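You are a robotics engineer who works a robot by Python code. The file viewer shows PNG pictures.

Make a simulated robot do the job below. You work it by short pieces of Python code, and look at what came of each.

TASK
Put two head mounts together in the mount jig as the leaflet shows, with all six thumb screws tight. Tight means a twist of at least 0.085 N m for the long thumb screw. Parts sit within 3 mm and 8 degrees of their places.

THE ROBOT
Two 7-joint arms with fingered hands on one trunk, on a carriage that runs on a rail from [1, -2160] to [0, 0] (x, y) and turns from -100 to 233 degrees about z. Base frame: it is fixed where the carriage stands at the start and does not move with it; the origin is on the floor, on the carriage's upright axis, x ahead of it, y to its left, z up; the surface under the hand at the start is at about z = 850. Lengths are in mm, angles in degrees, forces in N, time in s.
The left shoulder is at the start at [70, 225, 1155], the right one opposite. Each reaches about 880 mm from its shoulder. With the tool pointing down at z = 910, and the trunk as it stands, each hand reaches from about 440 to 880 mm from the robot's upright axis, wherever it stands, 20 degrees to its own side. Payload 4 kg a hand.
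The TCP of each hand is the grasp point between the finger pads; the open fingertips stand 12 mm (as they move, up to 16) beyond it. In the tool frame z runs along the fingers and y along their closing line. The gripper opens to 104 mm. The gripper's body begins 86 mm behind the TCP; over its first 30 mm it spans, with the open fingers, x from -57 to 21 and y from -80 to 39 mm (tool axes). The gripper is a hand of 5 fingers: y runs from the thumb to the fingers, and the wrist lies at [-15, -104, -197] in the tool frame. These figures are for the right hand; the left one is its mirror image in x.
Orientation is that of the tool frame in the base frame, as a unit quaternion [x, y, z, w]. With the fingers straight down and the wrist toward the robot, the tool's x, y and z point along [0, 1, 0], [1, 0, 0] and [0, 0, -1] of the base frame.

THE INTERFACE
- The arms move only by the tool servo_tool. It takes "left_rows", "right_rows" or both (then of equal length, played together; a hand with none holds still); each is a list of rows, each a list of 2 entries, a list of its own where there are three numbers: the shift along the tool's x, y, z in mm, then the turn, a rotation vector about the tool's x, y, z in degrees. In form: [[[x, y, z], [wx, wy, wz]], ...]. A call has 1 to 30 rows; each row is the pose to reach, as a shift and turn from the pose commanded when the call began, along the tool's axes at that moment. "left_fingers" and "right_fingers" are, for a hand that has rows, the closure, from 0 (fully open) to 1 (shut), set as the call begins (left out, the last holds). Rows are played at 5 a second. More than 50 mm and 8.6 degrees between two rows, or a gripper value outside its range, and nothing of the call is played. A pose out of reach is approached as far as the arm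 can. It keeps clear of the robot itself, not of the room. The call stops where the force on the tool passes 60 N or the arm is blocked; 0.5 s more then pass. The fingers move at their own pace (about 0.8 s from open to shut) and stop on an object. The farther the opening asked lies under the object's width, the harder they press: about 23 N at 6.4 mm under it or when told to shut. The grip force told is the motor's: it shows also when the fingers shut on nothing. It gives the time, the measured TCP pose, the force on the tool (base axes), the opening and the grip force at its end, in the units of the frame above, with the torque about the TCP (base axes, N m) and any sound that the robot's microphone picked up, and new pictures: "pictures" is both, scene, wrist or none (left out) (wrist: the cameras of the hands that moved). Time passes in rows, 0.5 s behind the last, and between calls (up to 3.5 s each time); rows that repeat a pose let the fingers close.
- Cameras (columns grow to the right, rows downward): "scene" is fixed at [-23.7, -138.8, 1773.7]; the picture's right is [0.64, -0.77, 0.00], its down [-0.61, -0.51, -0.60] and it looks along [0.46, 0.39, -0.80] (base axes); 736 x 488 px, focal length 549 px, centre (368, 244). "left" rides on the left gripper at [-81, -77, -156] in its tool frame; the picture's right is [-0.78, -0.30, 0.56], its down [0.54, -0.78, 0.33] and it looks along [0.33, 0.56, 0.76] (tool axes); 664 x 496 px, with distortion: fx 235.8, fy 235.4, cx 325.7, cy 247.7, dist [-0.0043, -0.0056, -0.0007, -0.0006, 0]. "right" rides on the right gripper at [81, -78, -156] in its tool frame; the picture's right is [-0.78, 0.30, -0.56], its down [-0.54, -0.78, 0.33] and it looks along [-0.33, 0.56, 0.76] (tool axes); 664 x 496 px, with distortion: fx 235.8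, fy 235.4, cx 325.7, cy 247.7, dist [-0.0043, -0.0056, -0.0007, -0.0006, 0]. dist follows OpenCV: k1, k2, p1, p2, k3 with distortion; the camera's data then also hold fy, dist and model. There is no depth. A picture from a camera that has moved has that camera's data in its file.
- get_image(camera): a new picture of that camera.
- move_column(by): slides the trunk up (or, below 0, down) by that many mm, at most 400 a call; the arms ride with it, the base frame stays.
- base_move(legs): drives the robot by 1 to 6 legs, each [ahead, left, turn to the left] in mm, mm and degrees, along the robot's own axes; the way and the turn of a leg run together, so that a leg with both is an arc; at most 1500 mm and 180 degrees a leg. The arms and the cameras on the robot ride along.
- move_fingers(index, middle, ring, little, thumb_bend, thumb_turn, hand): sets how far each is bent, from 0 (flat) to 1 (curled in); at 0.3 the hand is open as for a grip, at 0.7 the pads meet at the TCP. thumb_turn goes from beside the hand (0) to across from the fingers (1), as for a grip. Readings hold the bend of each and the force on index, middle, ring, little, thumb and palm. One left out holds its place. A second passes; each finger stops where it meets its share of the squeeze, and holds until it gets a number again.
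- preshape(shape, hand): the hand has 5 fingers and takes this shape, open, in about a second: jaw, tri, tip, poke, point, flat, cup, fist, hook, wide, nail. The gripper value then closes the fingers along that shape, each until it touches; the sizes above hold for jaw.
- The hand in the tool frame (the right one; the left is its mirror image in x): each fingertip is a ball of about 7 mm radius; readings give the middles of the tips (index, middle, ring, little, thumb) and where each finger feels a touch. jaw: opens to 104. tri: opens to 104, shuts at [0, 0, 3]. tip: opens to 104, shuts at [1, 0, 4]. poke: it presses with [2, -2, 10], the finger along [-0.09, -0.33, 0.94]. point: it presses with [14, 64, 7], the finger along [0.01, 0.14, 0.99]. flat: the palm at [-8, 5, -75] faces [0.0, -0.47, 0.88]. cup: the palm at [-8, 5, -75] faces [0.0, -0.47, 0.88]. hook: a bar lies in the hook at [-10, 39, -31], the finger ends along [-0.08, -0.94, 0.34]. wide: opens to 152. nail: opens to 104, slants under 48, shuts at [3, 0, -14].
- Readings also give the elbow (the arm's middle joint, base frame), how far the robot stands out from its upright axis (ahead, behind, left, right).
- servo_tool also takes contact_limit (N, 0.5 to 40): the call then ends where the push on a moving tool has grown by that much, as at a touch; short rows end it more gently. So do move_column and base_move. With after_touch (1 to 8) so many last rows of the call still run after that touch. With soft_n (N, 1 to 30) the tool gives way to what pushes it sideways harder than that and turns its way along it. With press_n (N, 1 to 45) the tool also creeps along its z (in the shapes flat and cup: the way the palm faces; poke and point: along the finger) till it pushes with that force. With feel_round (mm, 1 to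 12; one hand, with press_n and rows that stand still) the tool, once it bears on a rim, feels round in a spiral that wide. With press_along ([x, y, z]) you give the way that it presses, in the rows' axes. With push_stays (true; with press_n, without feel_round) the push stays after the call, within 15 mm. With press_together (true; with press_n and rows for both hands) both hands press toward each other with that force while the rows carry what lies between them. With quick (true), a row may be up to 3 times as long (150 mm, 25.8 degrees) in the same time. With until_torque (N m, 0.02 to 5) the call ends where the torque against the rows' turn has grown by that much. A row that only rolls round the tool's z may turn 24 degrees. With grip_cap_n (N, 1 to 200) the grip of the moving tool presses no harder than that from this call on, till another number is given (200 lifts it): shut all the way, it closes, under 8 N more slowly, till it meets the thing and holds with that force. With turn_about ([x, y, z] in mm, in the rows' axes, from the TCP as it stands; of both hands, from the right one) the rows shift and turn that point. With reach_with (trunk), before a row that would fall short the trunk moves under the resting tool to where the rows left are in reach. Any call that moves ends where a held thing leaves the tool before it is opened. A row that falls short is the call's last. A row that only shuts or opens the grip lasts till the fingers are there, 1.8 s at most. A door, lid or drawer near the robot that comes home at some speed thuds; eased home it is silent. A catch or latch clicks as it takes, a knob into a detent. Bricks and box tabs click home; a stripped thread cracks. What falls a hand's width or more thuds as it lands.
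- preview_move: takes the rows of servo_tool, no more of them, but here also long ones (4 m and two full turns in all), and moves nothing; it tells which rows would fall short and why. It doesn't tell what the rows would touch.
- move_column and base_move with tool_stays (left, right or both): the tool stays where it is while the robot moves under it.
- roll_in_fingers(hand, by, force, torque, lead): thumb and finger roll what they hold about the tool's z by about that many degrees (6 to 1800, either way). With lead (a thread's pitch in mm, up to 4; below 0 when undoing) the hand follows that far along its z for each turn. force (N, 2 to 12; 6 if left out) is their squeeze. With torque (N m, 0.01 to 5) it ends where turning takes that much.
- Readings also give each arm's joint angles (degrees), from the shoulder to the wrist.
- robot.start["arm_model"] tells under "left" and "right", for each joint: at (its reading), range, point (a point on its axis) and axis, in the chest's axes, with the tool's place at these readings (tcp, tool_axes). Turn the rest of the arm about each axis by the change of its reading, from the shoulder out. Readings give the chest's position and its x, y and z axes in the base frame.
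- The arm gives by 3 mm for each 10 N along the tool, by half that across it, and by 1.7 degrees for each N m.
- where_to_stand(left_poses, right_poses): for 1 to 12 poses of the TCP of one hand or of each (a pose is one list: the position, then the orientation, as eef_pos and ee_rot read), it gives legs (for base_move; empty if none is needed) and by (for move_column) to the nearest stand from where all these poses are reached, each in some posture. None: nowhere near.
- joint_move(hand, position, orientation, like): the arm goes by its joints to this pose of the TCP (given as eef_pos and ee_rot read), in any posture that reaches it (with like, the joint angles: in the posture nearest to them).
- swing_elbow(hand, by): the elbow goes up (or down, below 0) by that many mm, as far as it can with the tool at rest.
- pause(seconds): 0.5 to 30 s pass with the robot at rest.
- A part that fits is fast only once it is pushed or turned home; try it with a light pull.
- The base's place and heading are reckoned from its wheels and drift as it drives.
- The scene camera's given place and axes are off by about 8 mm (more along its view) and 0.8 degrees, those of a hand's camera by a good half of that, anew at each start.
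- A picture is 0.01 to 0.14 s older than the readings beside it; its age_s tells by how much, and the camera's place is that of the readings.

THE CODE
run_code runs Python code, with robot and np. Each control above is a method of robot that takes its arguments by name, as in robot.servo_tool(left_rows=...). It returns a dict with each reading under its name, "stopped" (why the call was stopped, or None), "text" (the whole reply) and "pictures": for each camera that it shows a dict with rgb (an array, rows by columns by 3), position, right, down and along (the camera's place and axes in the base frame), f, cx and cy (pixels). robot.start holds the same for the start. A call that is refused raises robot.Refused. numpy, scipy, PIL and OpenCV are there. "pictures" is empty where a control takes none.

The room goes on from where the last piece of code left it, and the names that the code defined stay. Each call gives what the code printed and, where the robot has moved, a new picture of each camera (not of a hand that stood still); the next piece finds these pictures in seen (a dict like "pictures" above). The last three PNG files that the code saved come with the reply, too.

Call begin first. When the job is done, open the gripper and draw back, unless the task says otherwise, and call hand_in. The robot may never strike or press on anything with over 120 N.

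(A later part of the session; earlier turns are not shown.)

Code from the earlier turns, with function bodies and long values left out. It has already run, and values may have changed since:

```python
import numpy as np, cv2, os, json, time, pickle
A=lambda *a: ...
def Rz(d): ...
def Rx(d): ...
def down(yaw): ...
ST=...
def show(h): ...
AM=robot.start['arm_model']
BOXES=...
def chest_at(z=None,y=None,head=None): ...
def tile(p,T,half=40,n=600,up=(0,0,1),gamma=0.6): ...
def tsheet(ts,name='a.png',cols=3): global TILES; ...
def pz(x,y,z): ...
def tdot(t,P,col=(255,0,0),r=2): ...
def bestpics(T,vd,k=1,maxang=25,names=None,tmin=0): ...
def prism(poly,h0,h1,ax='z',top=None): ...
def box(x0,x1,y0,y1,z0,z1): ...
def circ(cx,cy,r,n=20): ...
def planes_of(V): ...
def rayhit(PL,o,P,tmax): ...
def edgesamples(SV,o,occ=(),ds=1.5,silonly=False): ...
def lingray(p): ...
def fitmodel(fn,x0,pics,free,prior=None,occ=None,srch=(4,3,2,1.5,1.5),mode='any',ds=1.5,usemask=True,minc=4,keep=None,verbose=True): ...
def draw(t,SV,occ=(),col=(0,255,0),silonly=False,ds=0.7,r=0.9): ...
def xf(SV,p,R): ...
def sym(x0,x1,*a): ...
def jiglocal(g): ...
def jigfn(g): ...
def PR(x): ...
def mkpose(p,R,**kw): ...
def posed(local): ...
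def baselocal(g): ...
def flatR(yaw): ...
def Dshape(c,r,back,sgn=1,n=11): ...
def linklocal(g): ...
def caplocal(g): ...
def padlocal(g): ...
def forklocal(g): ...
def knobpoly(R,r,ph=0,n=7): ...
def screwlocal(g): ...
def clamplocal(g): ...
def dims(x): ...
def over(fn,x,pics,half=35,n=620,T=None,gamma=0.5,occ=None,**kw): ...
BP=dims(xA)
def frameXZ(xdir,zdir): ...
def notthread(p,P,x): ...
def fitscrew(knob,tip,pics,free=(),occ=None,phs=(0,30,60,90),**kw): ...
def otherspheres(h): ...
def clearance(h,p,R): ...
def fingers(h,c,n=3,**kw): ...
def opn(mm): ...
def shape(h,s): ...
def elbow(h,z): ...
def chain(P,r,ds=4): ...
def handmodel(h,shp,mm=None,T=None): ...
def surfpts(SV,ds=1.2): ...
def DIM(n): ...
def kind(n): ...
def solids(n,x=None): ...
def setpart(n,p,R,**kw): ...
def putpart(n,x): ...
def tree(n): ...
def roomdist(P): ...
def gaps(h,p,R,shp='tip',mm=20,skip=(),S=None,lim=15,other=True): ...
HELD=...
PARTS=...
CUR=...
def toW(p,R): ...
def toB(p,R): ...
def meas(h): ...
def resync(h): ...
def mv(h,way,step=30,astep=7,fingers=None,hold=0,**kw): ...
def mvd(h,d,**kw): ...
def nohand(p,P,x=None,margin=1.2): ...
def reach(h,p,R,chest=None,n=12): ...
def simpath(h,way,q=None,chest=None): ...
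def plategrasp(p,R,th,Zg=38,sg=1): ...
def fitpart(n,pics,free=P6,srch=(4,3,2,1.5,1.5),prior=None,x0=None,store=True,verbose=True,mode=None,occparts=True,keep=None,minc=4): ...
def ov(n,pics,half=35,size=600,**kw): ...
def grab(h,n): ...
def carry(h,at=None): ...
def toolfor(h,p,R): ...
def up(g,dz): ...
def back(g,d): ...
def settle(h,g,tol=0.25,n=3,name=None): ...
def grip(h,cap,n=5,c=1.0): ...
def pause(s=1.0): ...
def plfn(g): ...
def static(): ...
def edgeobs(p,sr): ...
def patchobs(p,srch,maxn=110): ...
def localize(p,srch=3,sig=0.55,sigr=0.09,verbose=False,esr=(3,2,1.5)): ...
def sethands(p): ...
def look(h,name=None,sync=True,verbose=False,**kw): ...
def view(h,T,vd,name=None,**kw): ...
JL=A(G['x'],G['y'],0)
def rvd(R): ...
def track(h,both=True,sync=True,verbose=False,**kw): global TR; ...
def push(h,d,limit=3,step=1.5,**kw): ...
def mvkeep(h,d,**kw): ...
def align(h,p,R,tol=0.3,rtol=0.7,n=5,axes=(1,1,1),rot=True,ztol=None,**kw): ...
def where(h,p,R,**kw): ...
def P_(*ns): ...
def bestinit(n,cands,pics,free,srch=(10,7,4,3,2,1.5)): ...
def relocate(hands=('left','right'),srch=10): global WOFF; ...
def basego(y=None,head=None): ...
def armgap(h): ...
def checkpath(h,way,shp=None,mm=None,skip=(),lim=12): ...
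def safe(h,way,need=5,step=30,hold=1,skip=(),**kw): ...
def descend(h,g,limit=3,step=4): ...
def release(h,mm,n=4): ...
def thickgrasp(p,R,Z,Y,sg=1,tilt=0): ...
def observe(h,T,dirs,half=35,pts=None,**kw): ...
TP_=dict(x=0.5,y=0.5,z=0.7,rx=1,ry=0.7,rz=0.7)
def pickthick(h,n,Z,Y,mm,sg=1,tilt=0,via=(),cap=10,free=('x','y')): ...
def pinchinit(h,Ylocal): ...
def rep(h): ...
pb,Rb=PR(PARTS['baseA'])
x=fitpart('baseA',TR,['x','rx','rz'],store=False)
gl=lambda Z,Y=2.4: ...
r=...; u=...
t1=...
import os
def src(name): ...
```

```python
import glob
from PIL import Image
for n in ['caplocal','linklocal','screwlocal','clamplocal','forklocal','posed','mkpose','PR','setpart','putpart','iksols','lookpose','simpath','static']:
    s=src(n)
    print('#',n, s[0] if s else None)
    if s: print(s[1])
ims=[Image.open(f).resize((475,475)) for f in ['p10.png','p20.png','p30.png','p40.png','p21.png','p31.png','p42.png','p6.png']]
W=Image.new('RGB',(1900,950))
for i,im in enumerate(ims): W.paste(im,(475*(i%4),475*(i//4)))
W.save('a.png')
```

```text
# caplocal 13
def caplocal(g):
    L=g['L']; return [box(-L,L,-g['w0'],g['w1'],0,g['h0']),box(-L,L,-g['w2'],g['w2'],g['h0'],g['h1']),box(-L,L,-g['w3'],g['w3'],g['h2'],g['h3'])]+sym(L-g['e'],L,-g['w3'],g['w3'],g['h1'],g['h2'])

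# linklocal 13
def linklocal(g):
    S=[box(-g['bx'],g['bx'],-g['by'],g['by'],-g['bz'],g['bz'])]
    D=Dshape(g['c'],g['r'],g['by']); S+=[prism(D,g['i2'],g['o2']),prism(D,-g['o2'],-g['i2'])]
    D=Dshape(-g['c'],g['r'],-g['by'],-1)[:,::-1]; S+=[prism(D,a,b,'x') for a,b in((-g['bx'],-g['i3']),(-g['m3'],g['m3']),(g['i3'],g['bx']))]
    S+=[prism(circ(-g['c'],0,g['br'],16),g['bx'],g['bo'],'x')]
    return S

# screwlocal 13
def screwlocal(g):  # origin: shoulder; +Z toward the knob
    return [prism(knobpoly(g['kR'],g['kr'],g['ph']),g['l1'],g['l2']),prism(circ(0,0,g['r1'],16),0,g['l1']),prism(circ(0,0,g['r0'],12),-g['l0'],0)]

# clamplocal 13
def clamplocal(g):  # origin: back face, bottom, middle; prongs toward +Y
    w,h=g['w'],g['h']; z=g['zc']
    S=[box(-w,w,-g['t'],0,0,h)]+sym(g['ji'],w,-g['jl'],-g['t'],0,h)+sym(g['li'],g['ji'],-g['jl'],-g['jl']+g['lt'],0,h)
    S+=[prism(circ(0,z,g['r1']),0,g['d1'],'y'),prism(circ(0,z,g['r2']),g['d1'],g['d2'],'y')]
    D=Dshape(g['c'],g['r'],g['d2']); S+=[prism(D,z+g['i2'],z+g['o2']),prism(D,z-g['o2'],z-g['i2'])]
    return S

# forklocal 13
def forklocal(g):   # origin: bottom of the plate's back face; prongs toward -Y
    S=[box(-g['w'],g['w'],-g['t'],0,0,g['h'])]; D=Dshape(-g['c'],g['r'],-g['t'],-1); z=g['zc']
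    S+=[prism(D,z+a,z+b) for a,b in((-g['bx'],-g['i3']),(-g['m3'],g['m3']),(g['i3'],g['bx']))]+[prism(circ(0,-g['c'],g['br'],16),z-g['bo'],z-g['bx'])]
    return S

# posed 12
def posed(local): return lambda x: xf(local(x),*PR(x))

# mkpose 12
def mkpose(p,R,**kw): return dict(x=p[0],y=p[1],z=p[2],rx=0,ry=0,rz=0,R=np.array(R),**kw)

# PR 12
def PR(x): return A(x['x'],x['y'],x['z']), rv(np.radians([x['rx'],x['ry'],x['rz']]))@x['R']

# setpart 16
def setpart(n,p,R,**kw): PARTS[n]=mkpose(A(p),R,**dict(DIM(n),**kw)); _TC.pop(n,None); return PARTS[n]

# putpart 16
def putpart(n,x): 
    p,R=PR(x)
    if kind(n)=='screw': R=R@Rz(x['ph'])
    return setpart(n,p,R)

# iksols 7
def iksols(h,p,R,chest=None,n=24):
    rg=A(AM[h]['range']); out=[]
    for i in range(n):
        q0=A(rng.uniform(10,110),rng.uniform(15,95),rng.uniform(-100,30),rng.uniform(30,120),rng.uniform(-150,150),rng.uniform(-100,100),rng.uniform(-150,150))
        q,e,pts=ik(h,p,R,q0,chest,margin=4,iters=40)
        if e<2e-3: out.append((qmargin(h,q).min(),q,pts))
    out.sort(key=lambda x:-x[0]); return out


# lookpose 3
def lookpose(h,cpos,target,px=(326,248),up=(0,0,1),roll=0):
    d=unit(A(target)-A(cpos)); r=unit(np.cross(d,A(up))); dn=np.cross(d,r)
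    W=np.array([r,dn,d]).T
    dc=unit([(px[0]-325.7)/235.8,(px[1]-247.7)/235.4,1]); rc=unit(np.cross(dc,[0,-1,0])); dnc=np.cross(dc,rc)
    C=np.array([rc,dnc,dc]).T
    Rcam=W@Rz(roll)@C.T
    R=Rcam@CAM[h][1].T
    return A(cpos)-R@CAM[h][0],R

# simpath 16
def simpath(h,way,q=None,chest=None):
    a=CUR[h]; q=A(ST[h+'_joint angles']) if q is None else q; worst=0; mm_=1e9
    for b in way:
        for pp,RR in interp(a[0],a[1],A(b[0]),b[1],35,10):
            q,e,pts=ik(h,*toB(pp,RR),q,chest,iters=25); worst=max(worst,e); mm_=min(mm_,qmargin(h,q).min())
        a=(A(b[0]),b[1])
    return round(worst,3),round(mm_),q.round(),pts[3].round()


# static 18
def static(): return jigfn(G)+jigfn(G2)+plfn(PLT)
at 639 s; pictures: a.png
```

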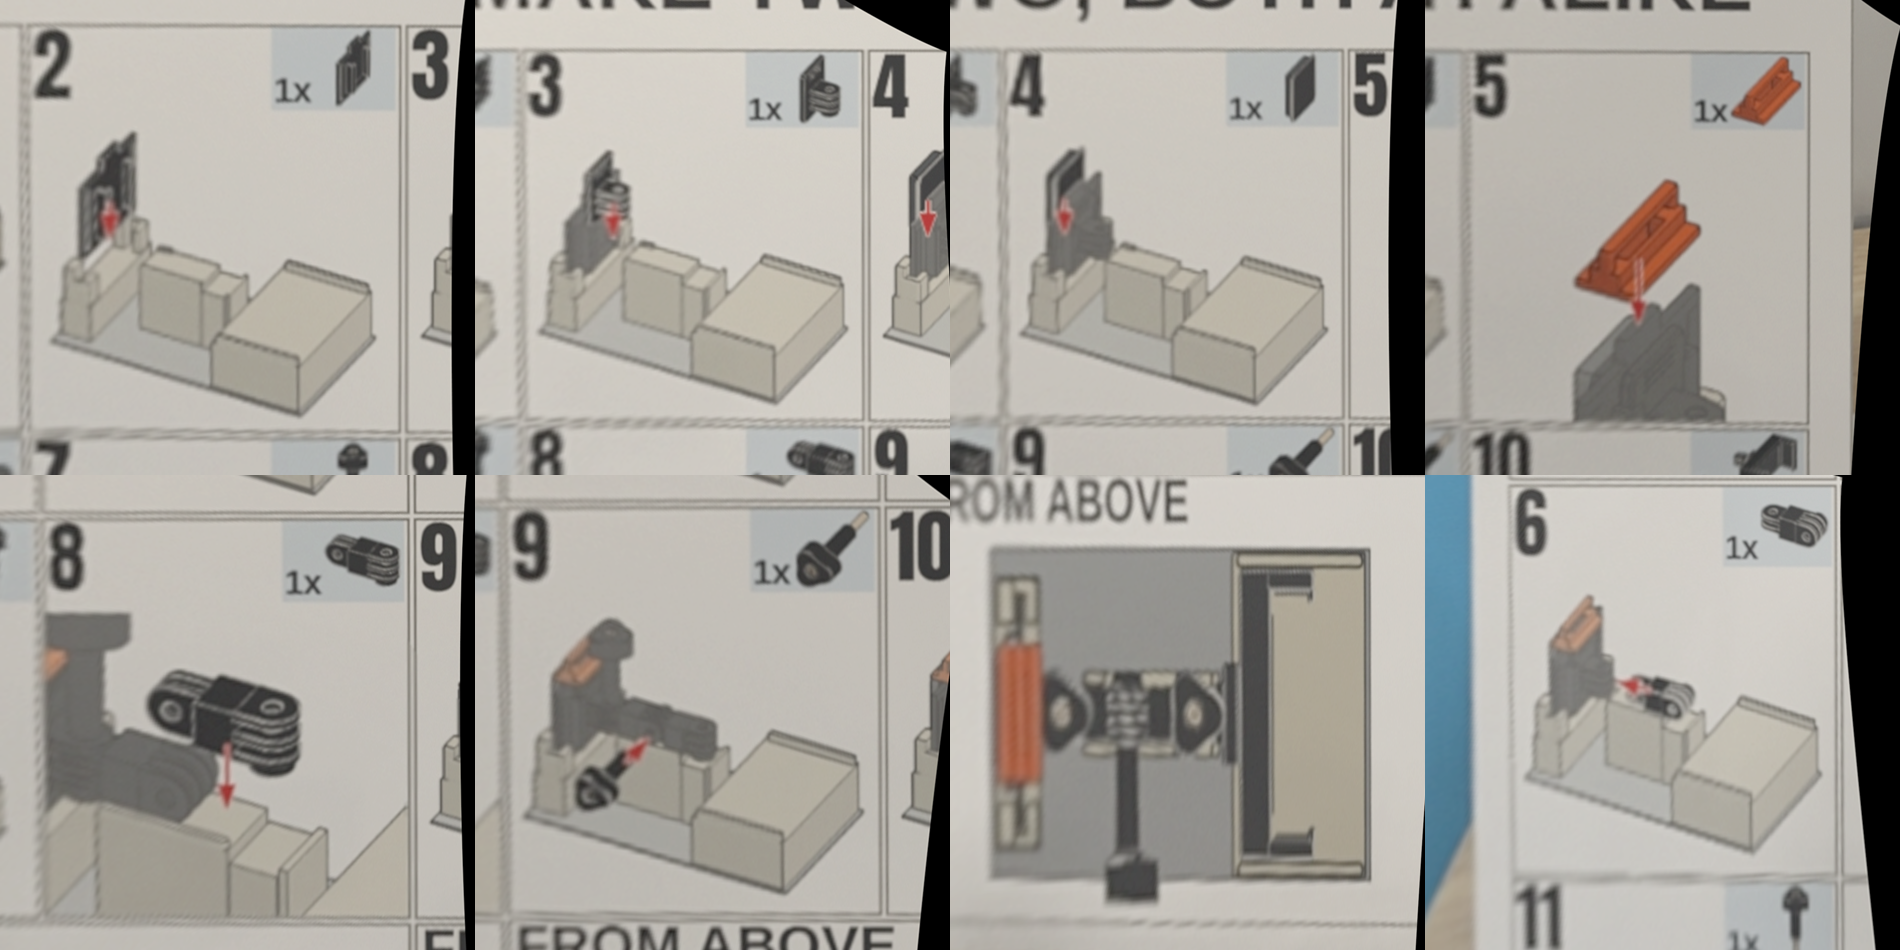

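```python
for n in ['cap1','cap2']:
    p,R=PR(PARTS[n]); hx=np.degrees(np.arctan2(R[1,0],R[0,0])); print(n,p,hx)
    for head in (0,12,30):
        for z in (1155,1050):
            for yaw in (hx%180,hx%180-180,hx%180-90):
                print('  head',head,'z',z,'yaw %.0f'%yaw,reach('left',p+A(0,0,13),down(yaw),chest_at(z,0,head),8))
print(ST['chest position'],ST['left_joint angles'],ST['right_joint angles'])
print(AM['left']['range'])
```

```text
cap1 [569.79 511.36 850.  ] -107.16072669207774
  head 0 z 1155 yaw 73 (25, array([ 63.,  64., -69.,  88.,  42., -90.,  97.]), array([ 224.,  521., 1086.]))
  head 0 z 1155 yaw -107 None
  head 0 z 1155 yaw -17 (62, array([ 38.,  72., -38.,  80.,  88., -53., -20.]), array([ 155.,  544., 1072.]))
  head 0 z 1050 yaw 73 (16, array([ 80.,  66., -74.,  91.,  49., -99.,  92.]), array([ 227.,  527., 1027.]))
  head 0 z 1050 yaw -107 None
  head 0 z 1050 yaw -17 (55, array([ 71.,  78., -65.,  83.,  95., -60., -16.]), array([ 156.,  554., 1029.]))
  head 12 z 1155 yaw 73 (35, array([  93.,   43., -112.,   77., -121.,   77.,  -76.]), array([ 233.,  502., 1160.]))
  head 12 z 1155 yaw -107 None
  head 12 z 1155 yaw -17 (66, array([ 71.,  56., -76.,  70.,  94., -49., -21.]), array([ 157.,  542., 1093.]))
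  head 12 z 1050 yaw 73 (29, array([ 102.,   45., -107.,   79., -117.,   86.,  -83.]), array([ 220.,  508., 1097.]))
  head 12 z 1050 yaw -107 None
  head 12 z 1050 yaw -17 (51, array([ 76.,  57., -65.,  73.,  89., -64., -17.]), array([ 159.,  544., 1009.]))
  head 30 z 1155 yaw 73 (30, array([ 72.,  11., -68.,  51.,  28., -85.,  80.]), array([ 205.,  431., 1056.]))
  head 30 z 1155 yaw -107 None
  head 30 z 1155 yaw -17 (42, array([ 72.,  21., -64.,  44.,  84., -59., -33.]), array([ 164.,  478., 1064.]))
  head 30 z 1050 yaw 73 (36, array([  99.,   13., -109.,   54.,   70.,  -79.,   88.]), array([ 208.,  445., 1099.]))
  head 30 z 1050 yaw -107 None
  head 30 z 1050 yaw -17 (46, array([ 84.,  24., -72.,  48.,  92., -64., -28.]), array([ 163.,  493., 1022.]))
cap2 [551.51 697.75 850.  ] 63.58742131952741
  head 0 z 1155 yaw 64 (50, array([ 56.,  71., -59.,  65.,  48., -65.,  64.]), array([ 181.,  541., 1093.]))
  head 0 z 1155 yaw -116 None
  head 0 z 1155 yaw -26 None
  head 0 z 1050 yaw 64 (43, array([  95.,   75.,  -95.,   67., -121.,   71., -118.]), array([ 178.,  548., 1058.]))
  head 0 z 1050 yaw -116 None
  head 0 z 1050 yaw -26 None
  head 12 z 1155 yaw 64 (49, array([ 70.,  51., -68.,  53.,  45., -66.,  59.]), array([ 184.,  525., 1082.]))
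  head 12 z 1155 yaw -116 None
  head 12 z 1155 yaw -26 None
  head 12 z 1050 yaw 64 (38, array([ 78.,  52., -63.,  56.,  45., -77.,  53.]), array([ 185.,  531., 1011.]))
  head 12 z 1050 yaw -116 None
  head 12 z 1050 yaw -26 None
  head 30 z 1155 yaw 64 None
  head 30 z 1155 yaw -116 None
  head 30 z 1155 yaw -26 None
  head 30 z 1050 yaw 64 None
  head 30 z 1050 yaw -116 None
  head 30 z 1050 yaw -26 None
[0.6, 1.2, 1159.0] [76.5, 19.5, -76.3, 22.5, 140.1, -62.8, -91.1] [94.7, 1.2, -95.5, 69.5, 71.0, -47.6, 13.8]
[[-66.0, 170.0], [-23.0, 147.0], [-147.0, 147.0], [2.0, 144.0], [-164.0, 164.0], [-115.0, 115.0], [-172.0, 172.0]]
at 639 s; pictures: none, as the robot has not moved
```

```python
print(CUR['right'][1],CUR['left'][1])
safe('right',[up(CUR['right'],50),(A(450,260,1080),down(75))],need=3)
shape('right','fist')
safe('left',[up(CUR['left'],70),(A(500,500,1060),down(-20))],need=3)
show('left');show('right')
basego(head=12)
print(CUR['left'][0],CUR['right'][0],ST['left_joint angles'],ST['left_elbow'],ST['right_joint angles'],ST['right_elbow'])
```

```text
[[-0.96  0.01  0.28]
 [ 0.03  1.    0.09]
 [-0.28  0.09 -0.95]] [[ 0.63  0.68  0.39]
 [ 0.77 -0.6  -0.21]
 [ 0.09  0.43 -0.9 ]]
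 path {} ik 0.000 qmargin 24 forearm 194 [105.  32. -88. 106.  85. -65.  34.]
 path {} ik 0.001 qmargin 24 forearm 101 [ 107.   38. -103.   69.  117.  -58.  -23.]
t=645 left p=[ 500.7  499.7 1060. ] z=[-0. -0. -1.] y=[ 0.94 -0.34 -0.  ] F=[-0.2 -0.5 -0.5] T=[ 0.01  0.   -0.03] open=0.0 grip=0.0 ff=[0.1, 0.0, 0.0, 0.0, 0.0, 0.0] stop=None
t=645 right p=[ 450.1  260.5 1080. ] z=[ 0. -0. -1.] y=[0.26 0.97 0.  ] F=[ 0.4  0.1 -0.1] T=[-0.05  0.02 -0.01] open=0.1 grip=0.1 ff=[0.0, 0.0, 0.0, 0.0, 0.0, 0.0] stop=None
base [0.6, -0.0, 12.3] None
left nloc (110, 938) off [-0.67  0.28  0.14] [-0.01 -0.1   0.06]
right nloc (110, 497) off [ 0.25 -0.02  0.63] [-0.04  0.06  0.02]
WOFF [ 0.22 -0.97  0.  ] yaw 0.11 [0.6, -0.0, 12.3]
[ 627.36  326.92 1060.23] [ 508.05  113.59 1079.58] [106.9, 37.7, -102.1, 68.6, 116.8, -58.9, -23.2] [243.5, 482.0, 1233.8] [106.4, 31.1, -88.9, 105.8, 86.2, -63.8, 34.0] [432.5, -298.4, 1242.4]
at 647 s; pictures: scene, right, left
```

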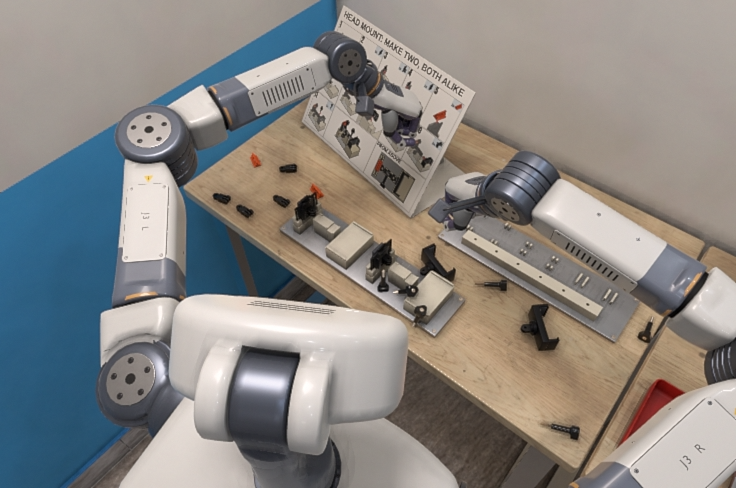

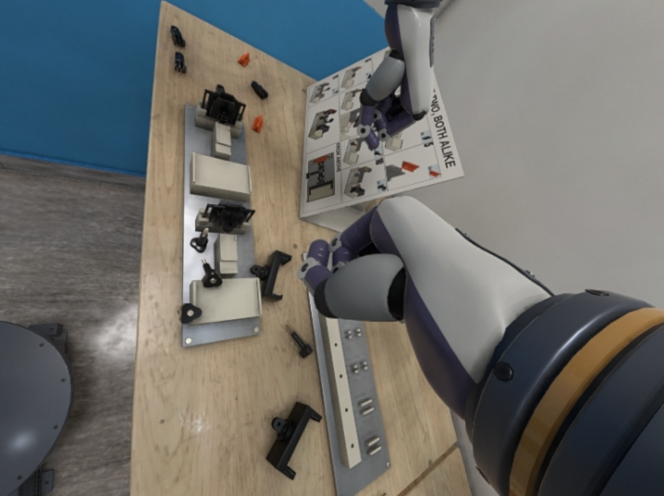

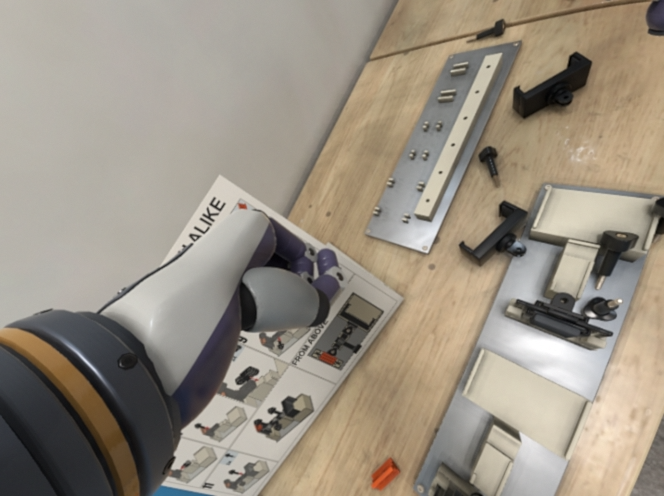

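```python
def capgrasp(n,yaw,zb=10.3):
    p,R=PR(PARTS[n]); hx=np.degrees(np.arctan2(R[1,0],R[0,0])); hx=hx+180*np.round((yaw-hx)/180)
    Rt=down(hx); return (p+A(0,0,zb+3.3)+Rt[:,1]*0.6,Rt)
g=capgrasp('cap1',73); print(g[0],gaps('left',*g,mm=50))
safe('left',[(A(560,440,1030),down(20)),up(g,70)])
shape('left','tip'); fingers('left',opn(50))
a=look('left'); 
mv('left',up(g,30),hold=1); b=look('left')
fitpart('cap1',[a,b],free=['x','y','rz'],srch=(6,4,2,1.5))
print(ST['left_fingertips'],ST['left_opening'],ST['left_joint angles'])
tsheet(ov('cap1',[a,b],30,600),'a.png',2)
```

```text
[569.97 511.93 863.6 ] {'room': (2.4, [0, -33, 3]), 'static': (15.0, [0, -34, 0]), 'cap1': (5.8, [0, -33, 3])}
 path {} ik 0.000 qmargin 17 forearm 142 [ 111.   39. -130.   79.   73.  -73.  103.]
cap1 p [569.45 512.17 850.  ] d [-0.34  0.81  0.  ] rot [0.  0.  0.3] sd [0.05 0.08 0.24] n 228 med 0.19
[[-0.8, 32.4, 3.4], [9.6, -3.4, -47.3], [25.2, -7.2, -54.5], [35.8, -7.6, -62.0], [-0.5, -33.2, 2.7]] 50.2 [103.4, 40.4, -124.6, 77.6, 67.7, -72.9, 104.8]
at 655 s; pictures: scene, left, a.png
```

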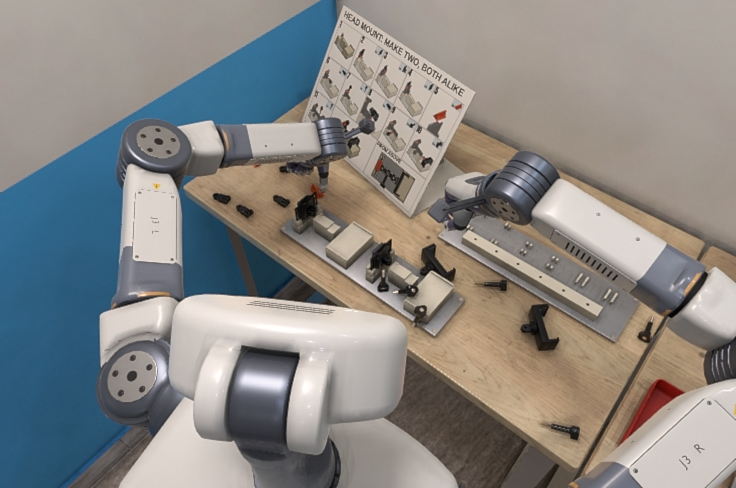

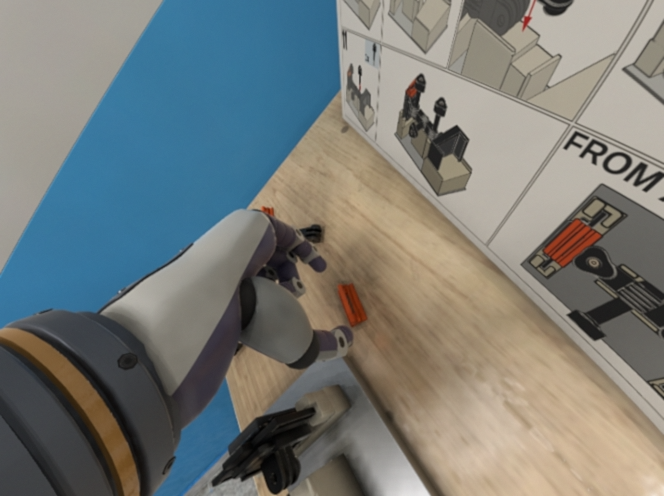

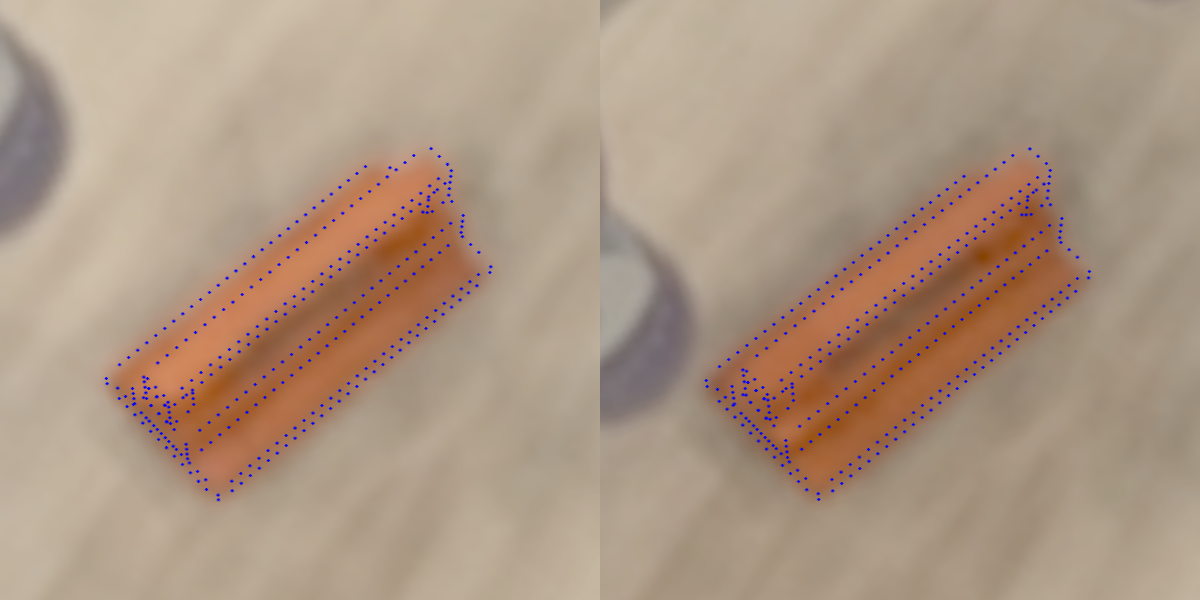

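```python
def capgrasp(n,yaw,zb=10.0):
    p,R=PR(PARTS[n]); hx=np.degrees(np.arctan2(R[1,0],R[0,0])); hx=hx+180*np.round((yaw-hx)/180)
    Rt=down(hx); return (p+A(0,0,zb+3.2)+Rt[:,0]*0.55,Rt)
g=capgrasp('cap1',73)
fingers('left',opn(45))
mv('left',up(g,12),hold=1); a=look('left')
a=descend('left',g,limit=3,step=3)
print(g[1].T@(a['vp']-g[0]), rvd(a['vR']@g[1].T))
tsheet([tile(a,g[0]-A(0,0,5),40,700)],'a.png',1)
```

```text
at grasp: act-goal [ 0.63 -0.53  0.35] F [-0.1 -0.1 -0.5] None
[-0.76 -0.33 -0.35] [ 0.02 -0.    0.23]
at 658 s; pictures: scene, left, a.png
```

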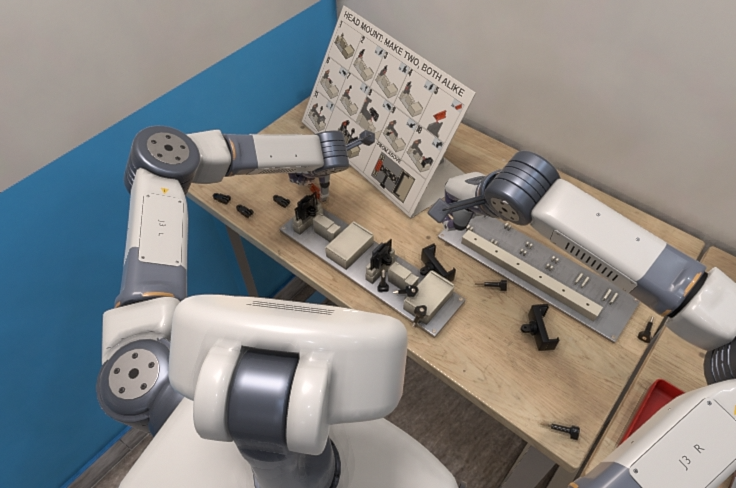

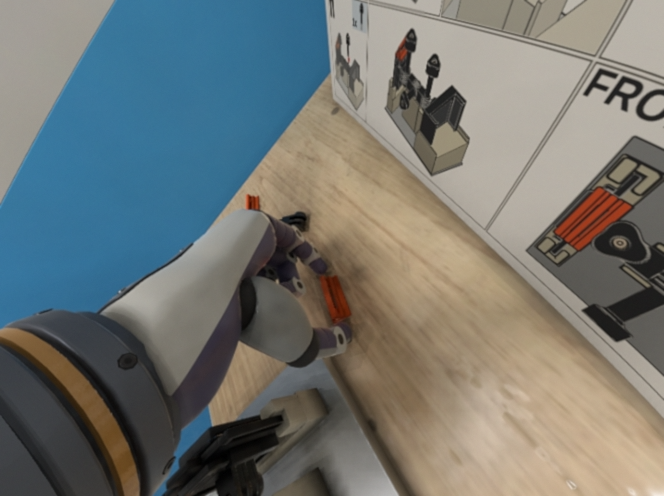

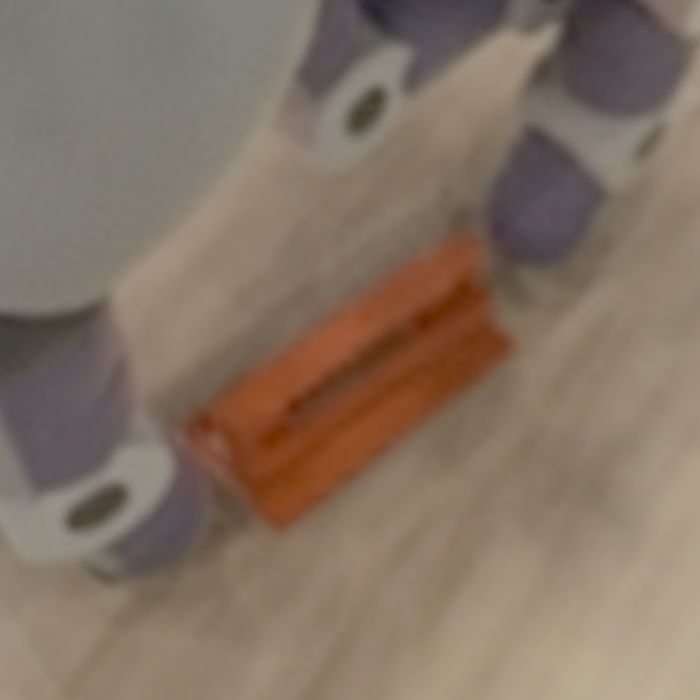

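```python
mv('left',CUR['left'][0]+(g[0]-a['vp'])*1.0,hold=1); a=look('left',sync=False); print(g[1].T@(a['vp']-g[0]))
grip('left',8)
a=look('left'); fitpart('cap1',[a],free=['x','y','rz','rx'],srch=(3,2,1.5)); grab('left','cap1')
mv('left',up(CUR['left'],25),step=8,hold=1)
p,R=track('left',both=False,prior=dict(x=1,y=1,z=1,rx=5,ry=5,rz=3)); print(p,R,HELD['left'],ST['left_opening'])
tsheet(ov('cap1',[a]+TR,30,600),'a.png',2)
```

```text
[-0.06  0.24  0.74]
grip left open 34.8 force 8.4 [6.9, 0.0, 0.0, 0.0, 6.8, 0.0] tips [-0.3, 23.4, 4.3] [-0.6, -24.0, 2.6] F [0.5 0.  0. ]
cap1 p [569.68 513.03 850.  ] d [0.22 0.86 0.  ] rot [-4.14  0.    1.84] sd [0.09 0.25 0.65 1.11] n 102 med 0.10
[569.83 512.34 876.01] [[-0.29  0.96 -0.01]
 [-0.96 -0.28  0.04]
 [ 0.04  0.03  1.  ]] ('cap1', array([-1.13,  0.17, 11.33]), array([[-0.  , -1.  ,  0.03],
       [-1.  ,  0.  ,  0.04],
       [-0.04, -0.03, -1.  ]])) 34.7
at 662 s; pictures: scene, left, a.png
```

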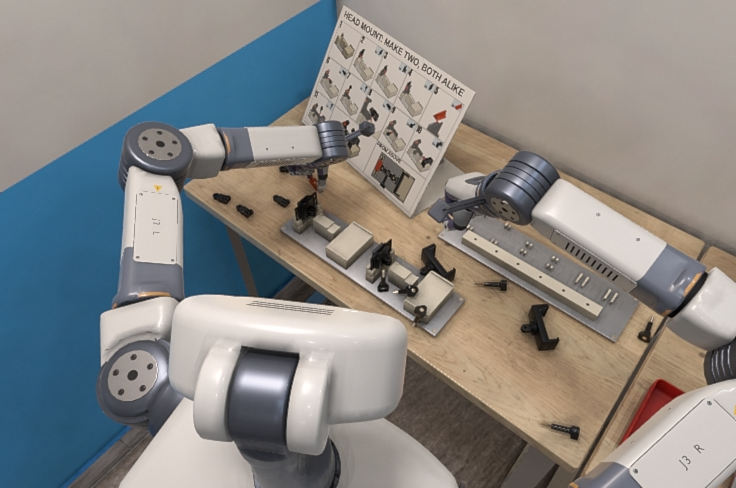

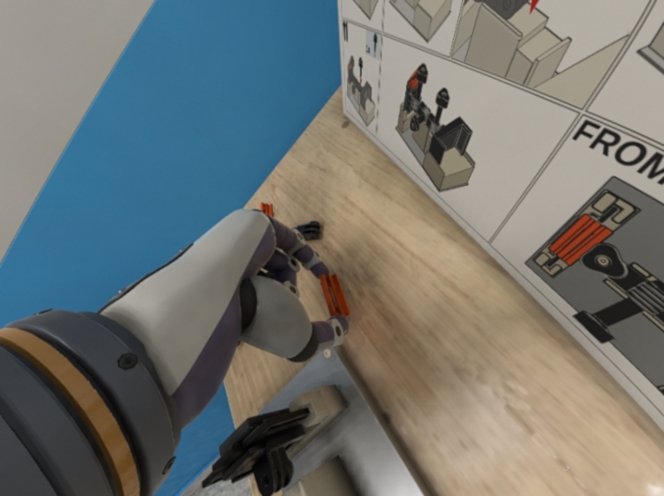

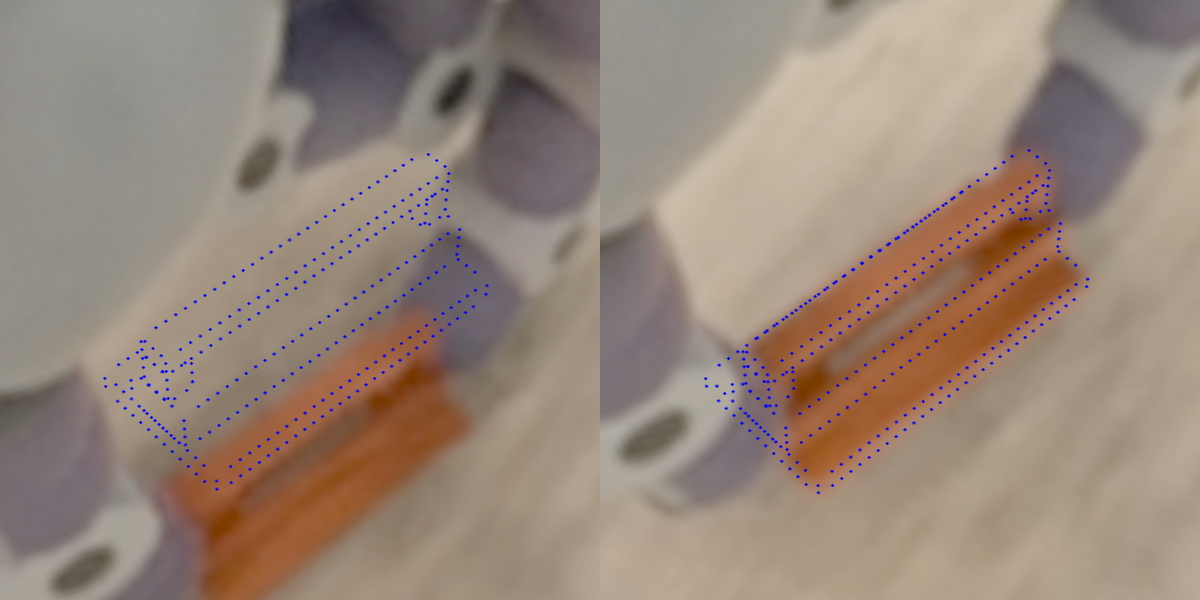

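```python
pb,Rb=PR(PARTS['baseA']); print(pb,rvd(Rb))
def capgoal(base,dz,flip):
    pb,Rb=PR(PARTS[base]); return pb+Rb@A(0,0,BP['h']+dz), Rb@Rz(180 if flip else 0)
p,R=capgoal('baseA',20,True); gt=toolfor('left',p,R); print(gt)
safe('left',[A(565,510,990),(gt[0]+A(0,0,20),gt[1]),gt],need=3,step=25)
T=JL[:2].tolist()+[943] if len(JL)>=2 else None
a=observe('right',T,[(0.35,-1,0.35),(0,-1,0.35),(-0.5,-1,0.35)],half=40,pts=[A(T),A(T)+A(0,0,15),A(T)+A(10,0,0),A(T)+A(-10,0,0)])
p,R=track('left',verbose=True,prior=dict(x=1.5,y=1.5,z=1.5,rx=5,ry=5,rz=3))
tsheet([draw(t,solids('baseA'),col=(255,0,0),ds=1.2) for t in ov('cap1',TR,35,800,T=A(T)+A(0,0,6))],'a.png',2)
```

```text
[484.55 455.25 886.2 ] [2.09 0.   0.  ]
(array([483.93, 453.13, 966.85]), array([[ 0.  ,  1.  ,  0.04],
       [ 1.  , -0.  ,  0.06],
       [ 0.06,  0.04, -1.  ]]))
 path {} ik 0.001 qmargin 24 forearm 114 [ 118.   70. -123.  109.   73.  -47.   33.]
view right res 1.80 err 0.6 nloc (110, 69) [0.05 0.05 0.04] q [  90.  -10. -109.   46.   46.   16.    9.]
  dir [ 0.16 -0.93  0.34] gaps {}
cap1 p [484.84 452.28 954.88] d [ 0.66 -0.52 -0.12] rot [-1.82 -1.36 -0.33] sd [0.1  0.09 0.04 0.38 0.22 0.44] n 210 med 0.12
at 669 s; pictures: scene, right, left, a.png
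```

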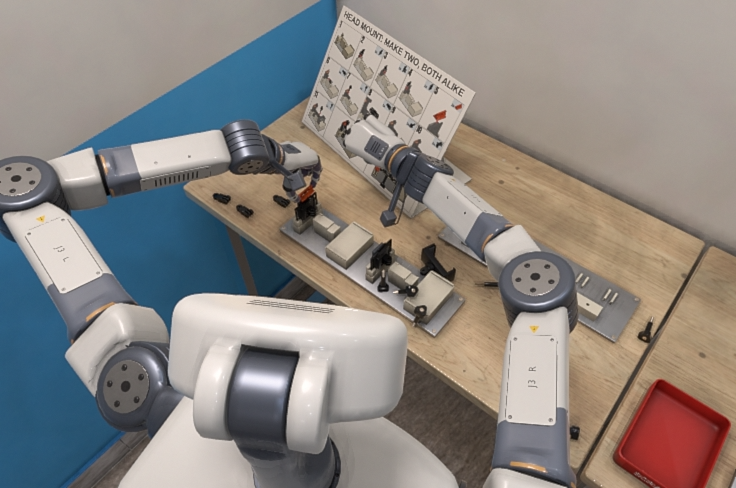

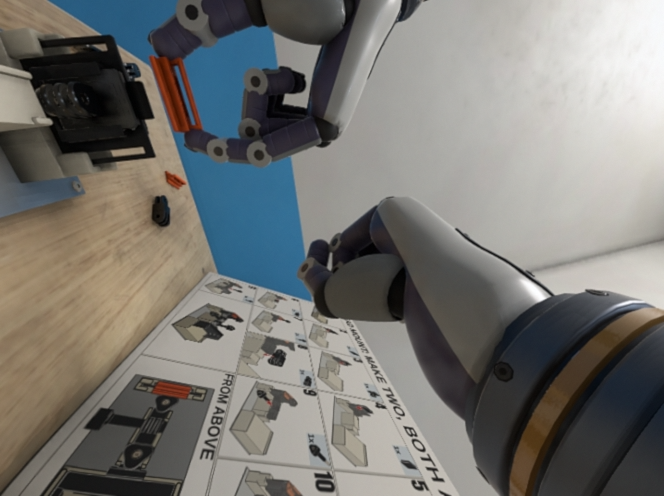

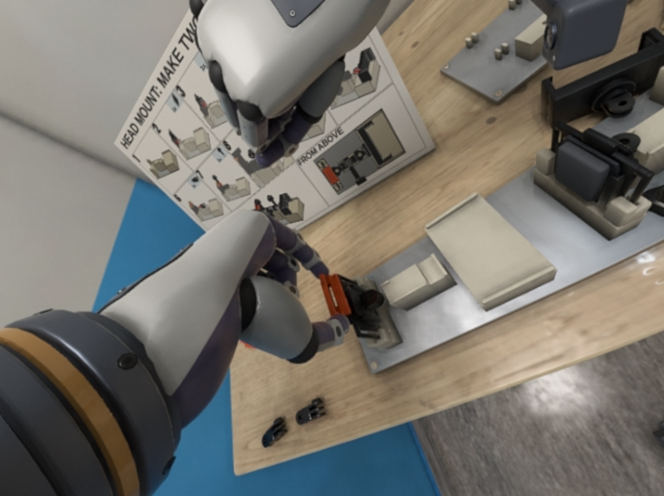

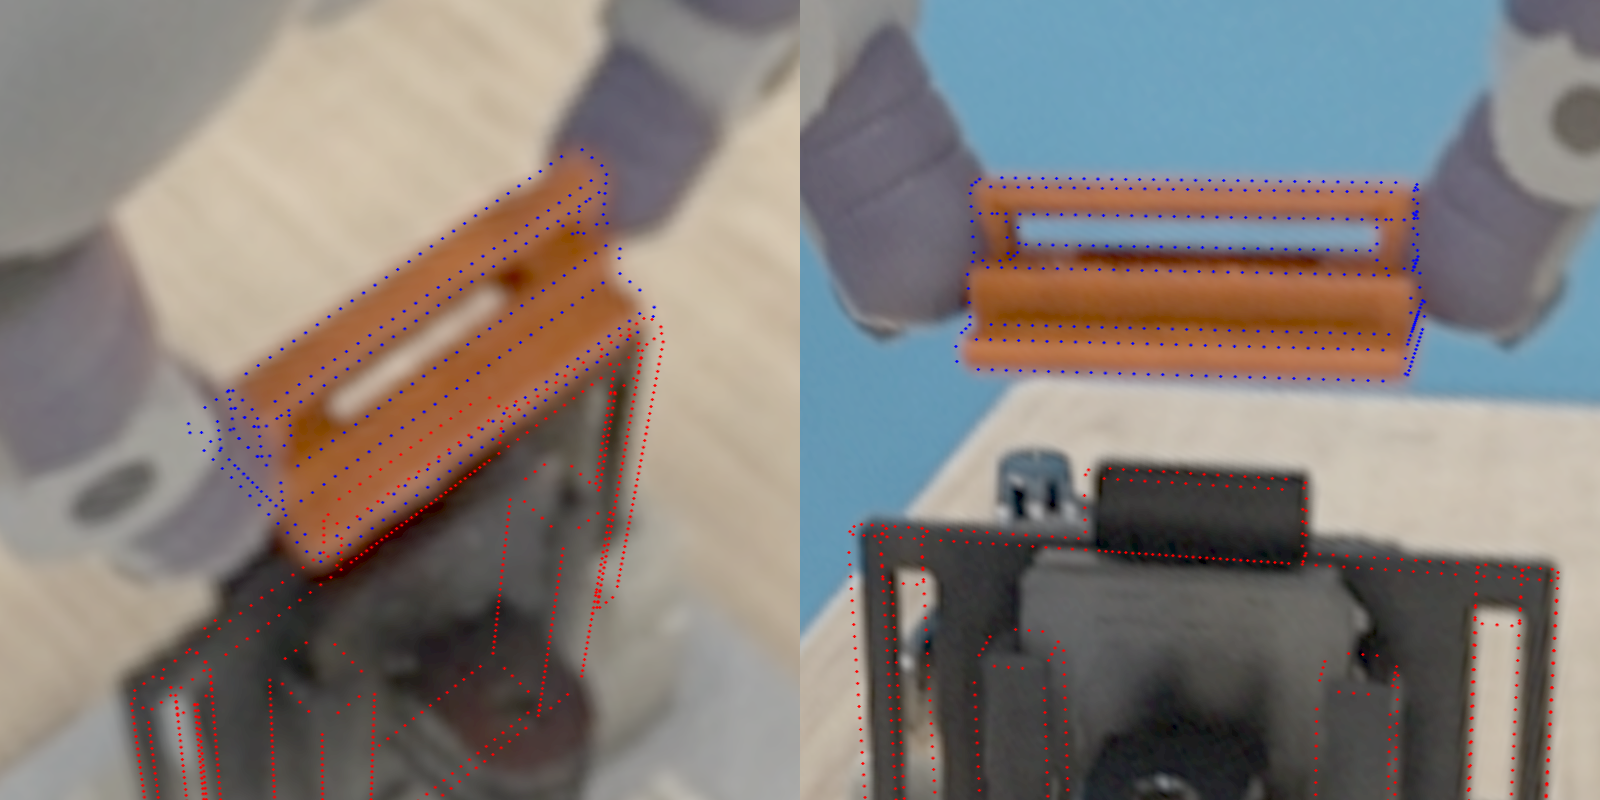

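```python
P1=list(TR)
a=observe('right',T,[(-1,-0.12,0.12),(-1,-0.3,0.15),(-1,-0.5,0.2)],half=30,pts=[A(T),A(T)+A(-18,0,11)],spread=0.08)
P1.append(a)
x=fitpart('baseA',P1,free=['x','y','rx','rz'],srch=(3,2,1.5,1.5),store=False,prior=dict(x=1,y=0.7,rx=3,rz=1))
tsheet([draw(tile(p,A(T)+A(0,0,-8),45,630,gamma=0.5),solids('baseA',x),col=(255,0,0),ds=1.5) for p in P1],'a.png',3)
```

```text
no view None
no view None
no view None
Traceback (most recent call last):
  File "code104", line 4, in <module>
    x=fitpart('baseA',P1,free=['x','y','rx','rz'],srch=(3,2,1.5,1.5),store=False,prior=dict(x=1,y=0.7,rx=3,rz=1))
TypeError: 'NoneType' object is not subscriptable
at 669 s; pictures: none, as the robot has not moved
```

```python
P1=P1[:2]
safe('right',[up(CUR['right'],50),(A(470,230,1090),down(80))],need=10)
a=observe('right',T,[(-1,-0.3,0.2),(-1,-0.5,0.3),(-0.8,-0.6,0.4),(1,-0.5,0.3)],half=30,pts=[A(T),A(T)+A(-18,-4,11)])
if a is not None: P1.append(a)
x=fitpart('baseA',P1,free=['x','y','rx','rz'],srch=(3,2,1.5,1.5),store=False,prior=dict(x=1,y=0.7,rx=3,rz=1))
tsheet([draw(tile(p,A(T)+A(0,0,-8),45,630,gamma=0.5),solids('baseA',x),col=(255,0,0),ds=1.5) for p in P1],'a.png',3)
```

```text
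path {} ik 0.001 qmargin 3 forearm 121 [ 147.   -8. -144.   90.   16.   29.  131.]
no view None
view right res 1.84 err 1.4 nloc (110, 211) [0.09 0.06 0.05] q [  83.  -12. -108.   82.  -18.  -83.   67.]
  dir [-0.72 -0.69  0.1 ] gaps {}
baseA p [484.69 455.5  886.2 ] d [0.14 0.25 0.  ] rot [-2.29  0.   -0.11] sd [0.02 0.06 0.1  0.06] n 667 med 0.20
at 677 s; pictures: scene, right, a.png
```

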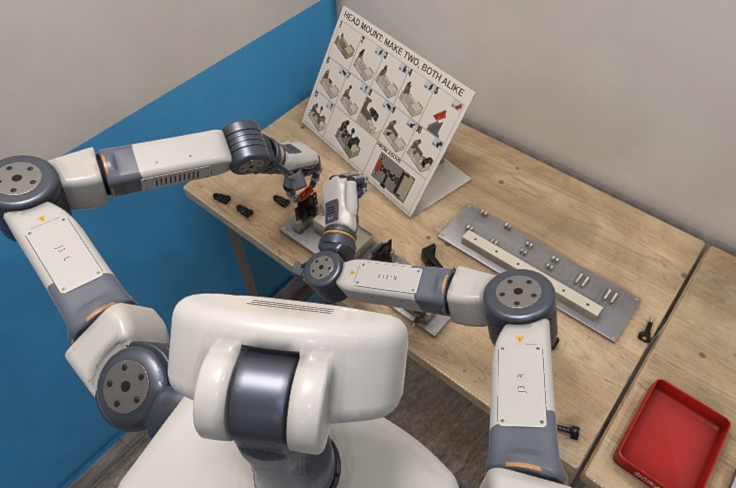

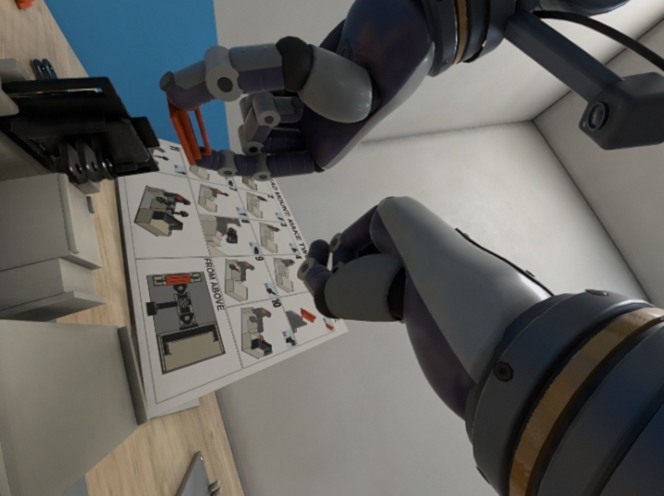

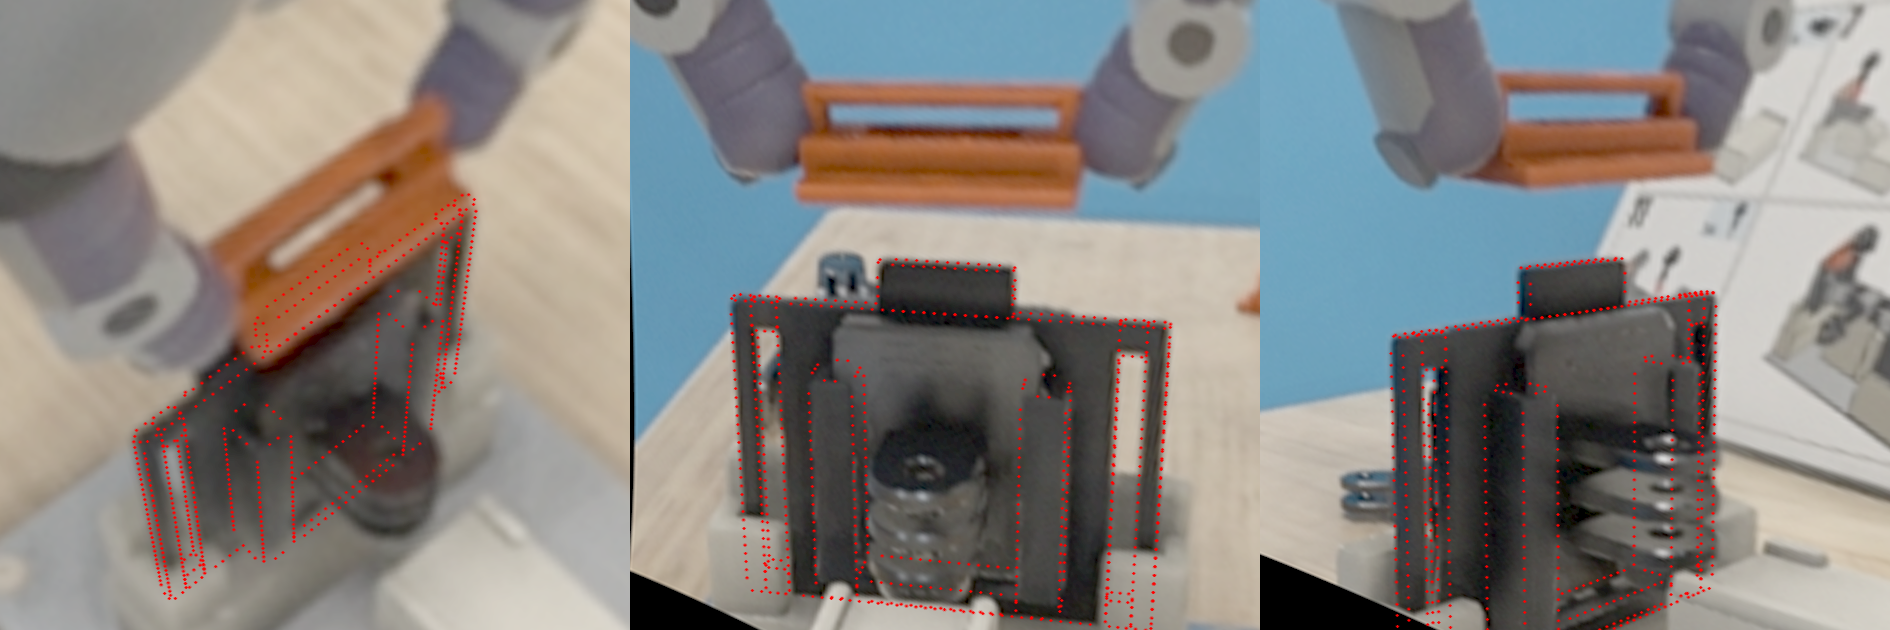

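```python
putpart('baseA',x)
p,R=capgoal('baseA',9.5,True); print(p)
align('left',p,R,ztol=(0.25,0.2,0.6),n=5,prior=dict(x=1,y=1,z=1,rx=3,ry=2,rz=2))
t1=ov('cap1',TR,28,470,T=A(T)+A(0,0,2))
push('left',(0,0,-6),limit=3,step=1)
p0,R0_=capgoal('baseA',0,True)
where('left',p0,R0_,prior=dict(x=1,y=1,z=1.5,rx=3,ry=2,rz=2))
tsheet(t1+ov('cap1',TR,28,470,T=A(T)+A(0,0,2)),'a.png',4)
```

```text
[484.69 455.7  945.03]
 align 0 err [ 0.65  2.47 -9.7 ] rot [-3.41  1.97  1.31] n 219 med 0.23 sd [0.23 0.06 0.03]
 align 2 err [-0.2  -0.07  0.21] rot [ 0.38  0.09 -0.24] n 219 med 0.23 sd [0.2  0.06 0.03]
 push moved [-0.81  0.09 -6.44] F [-0.3  0.   0.4] T [-0.04  0.03  0.01] stop None open 35.1
 part-goal [0.16 0.   3.83] rot [-0.45 -0.24  0.08] n 220 med 0.21 F [-0.3  0.   0.4] cmd-act [ 0.08  0.13 -0.68]
at 680 s; pictures: scene, left, a.png
```

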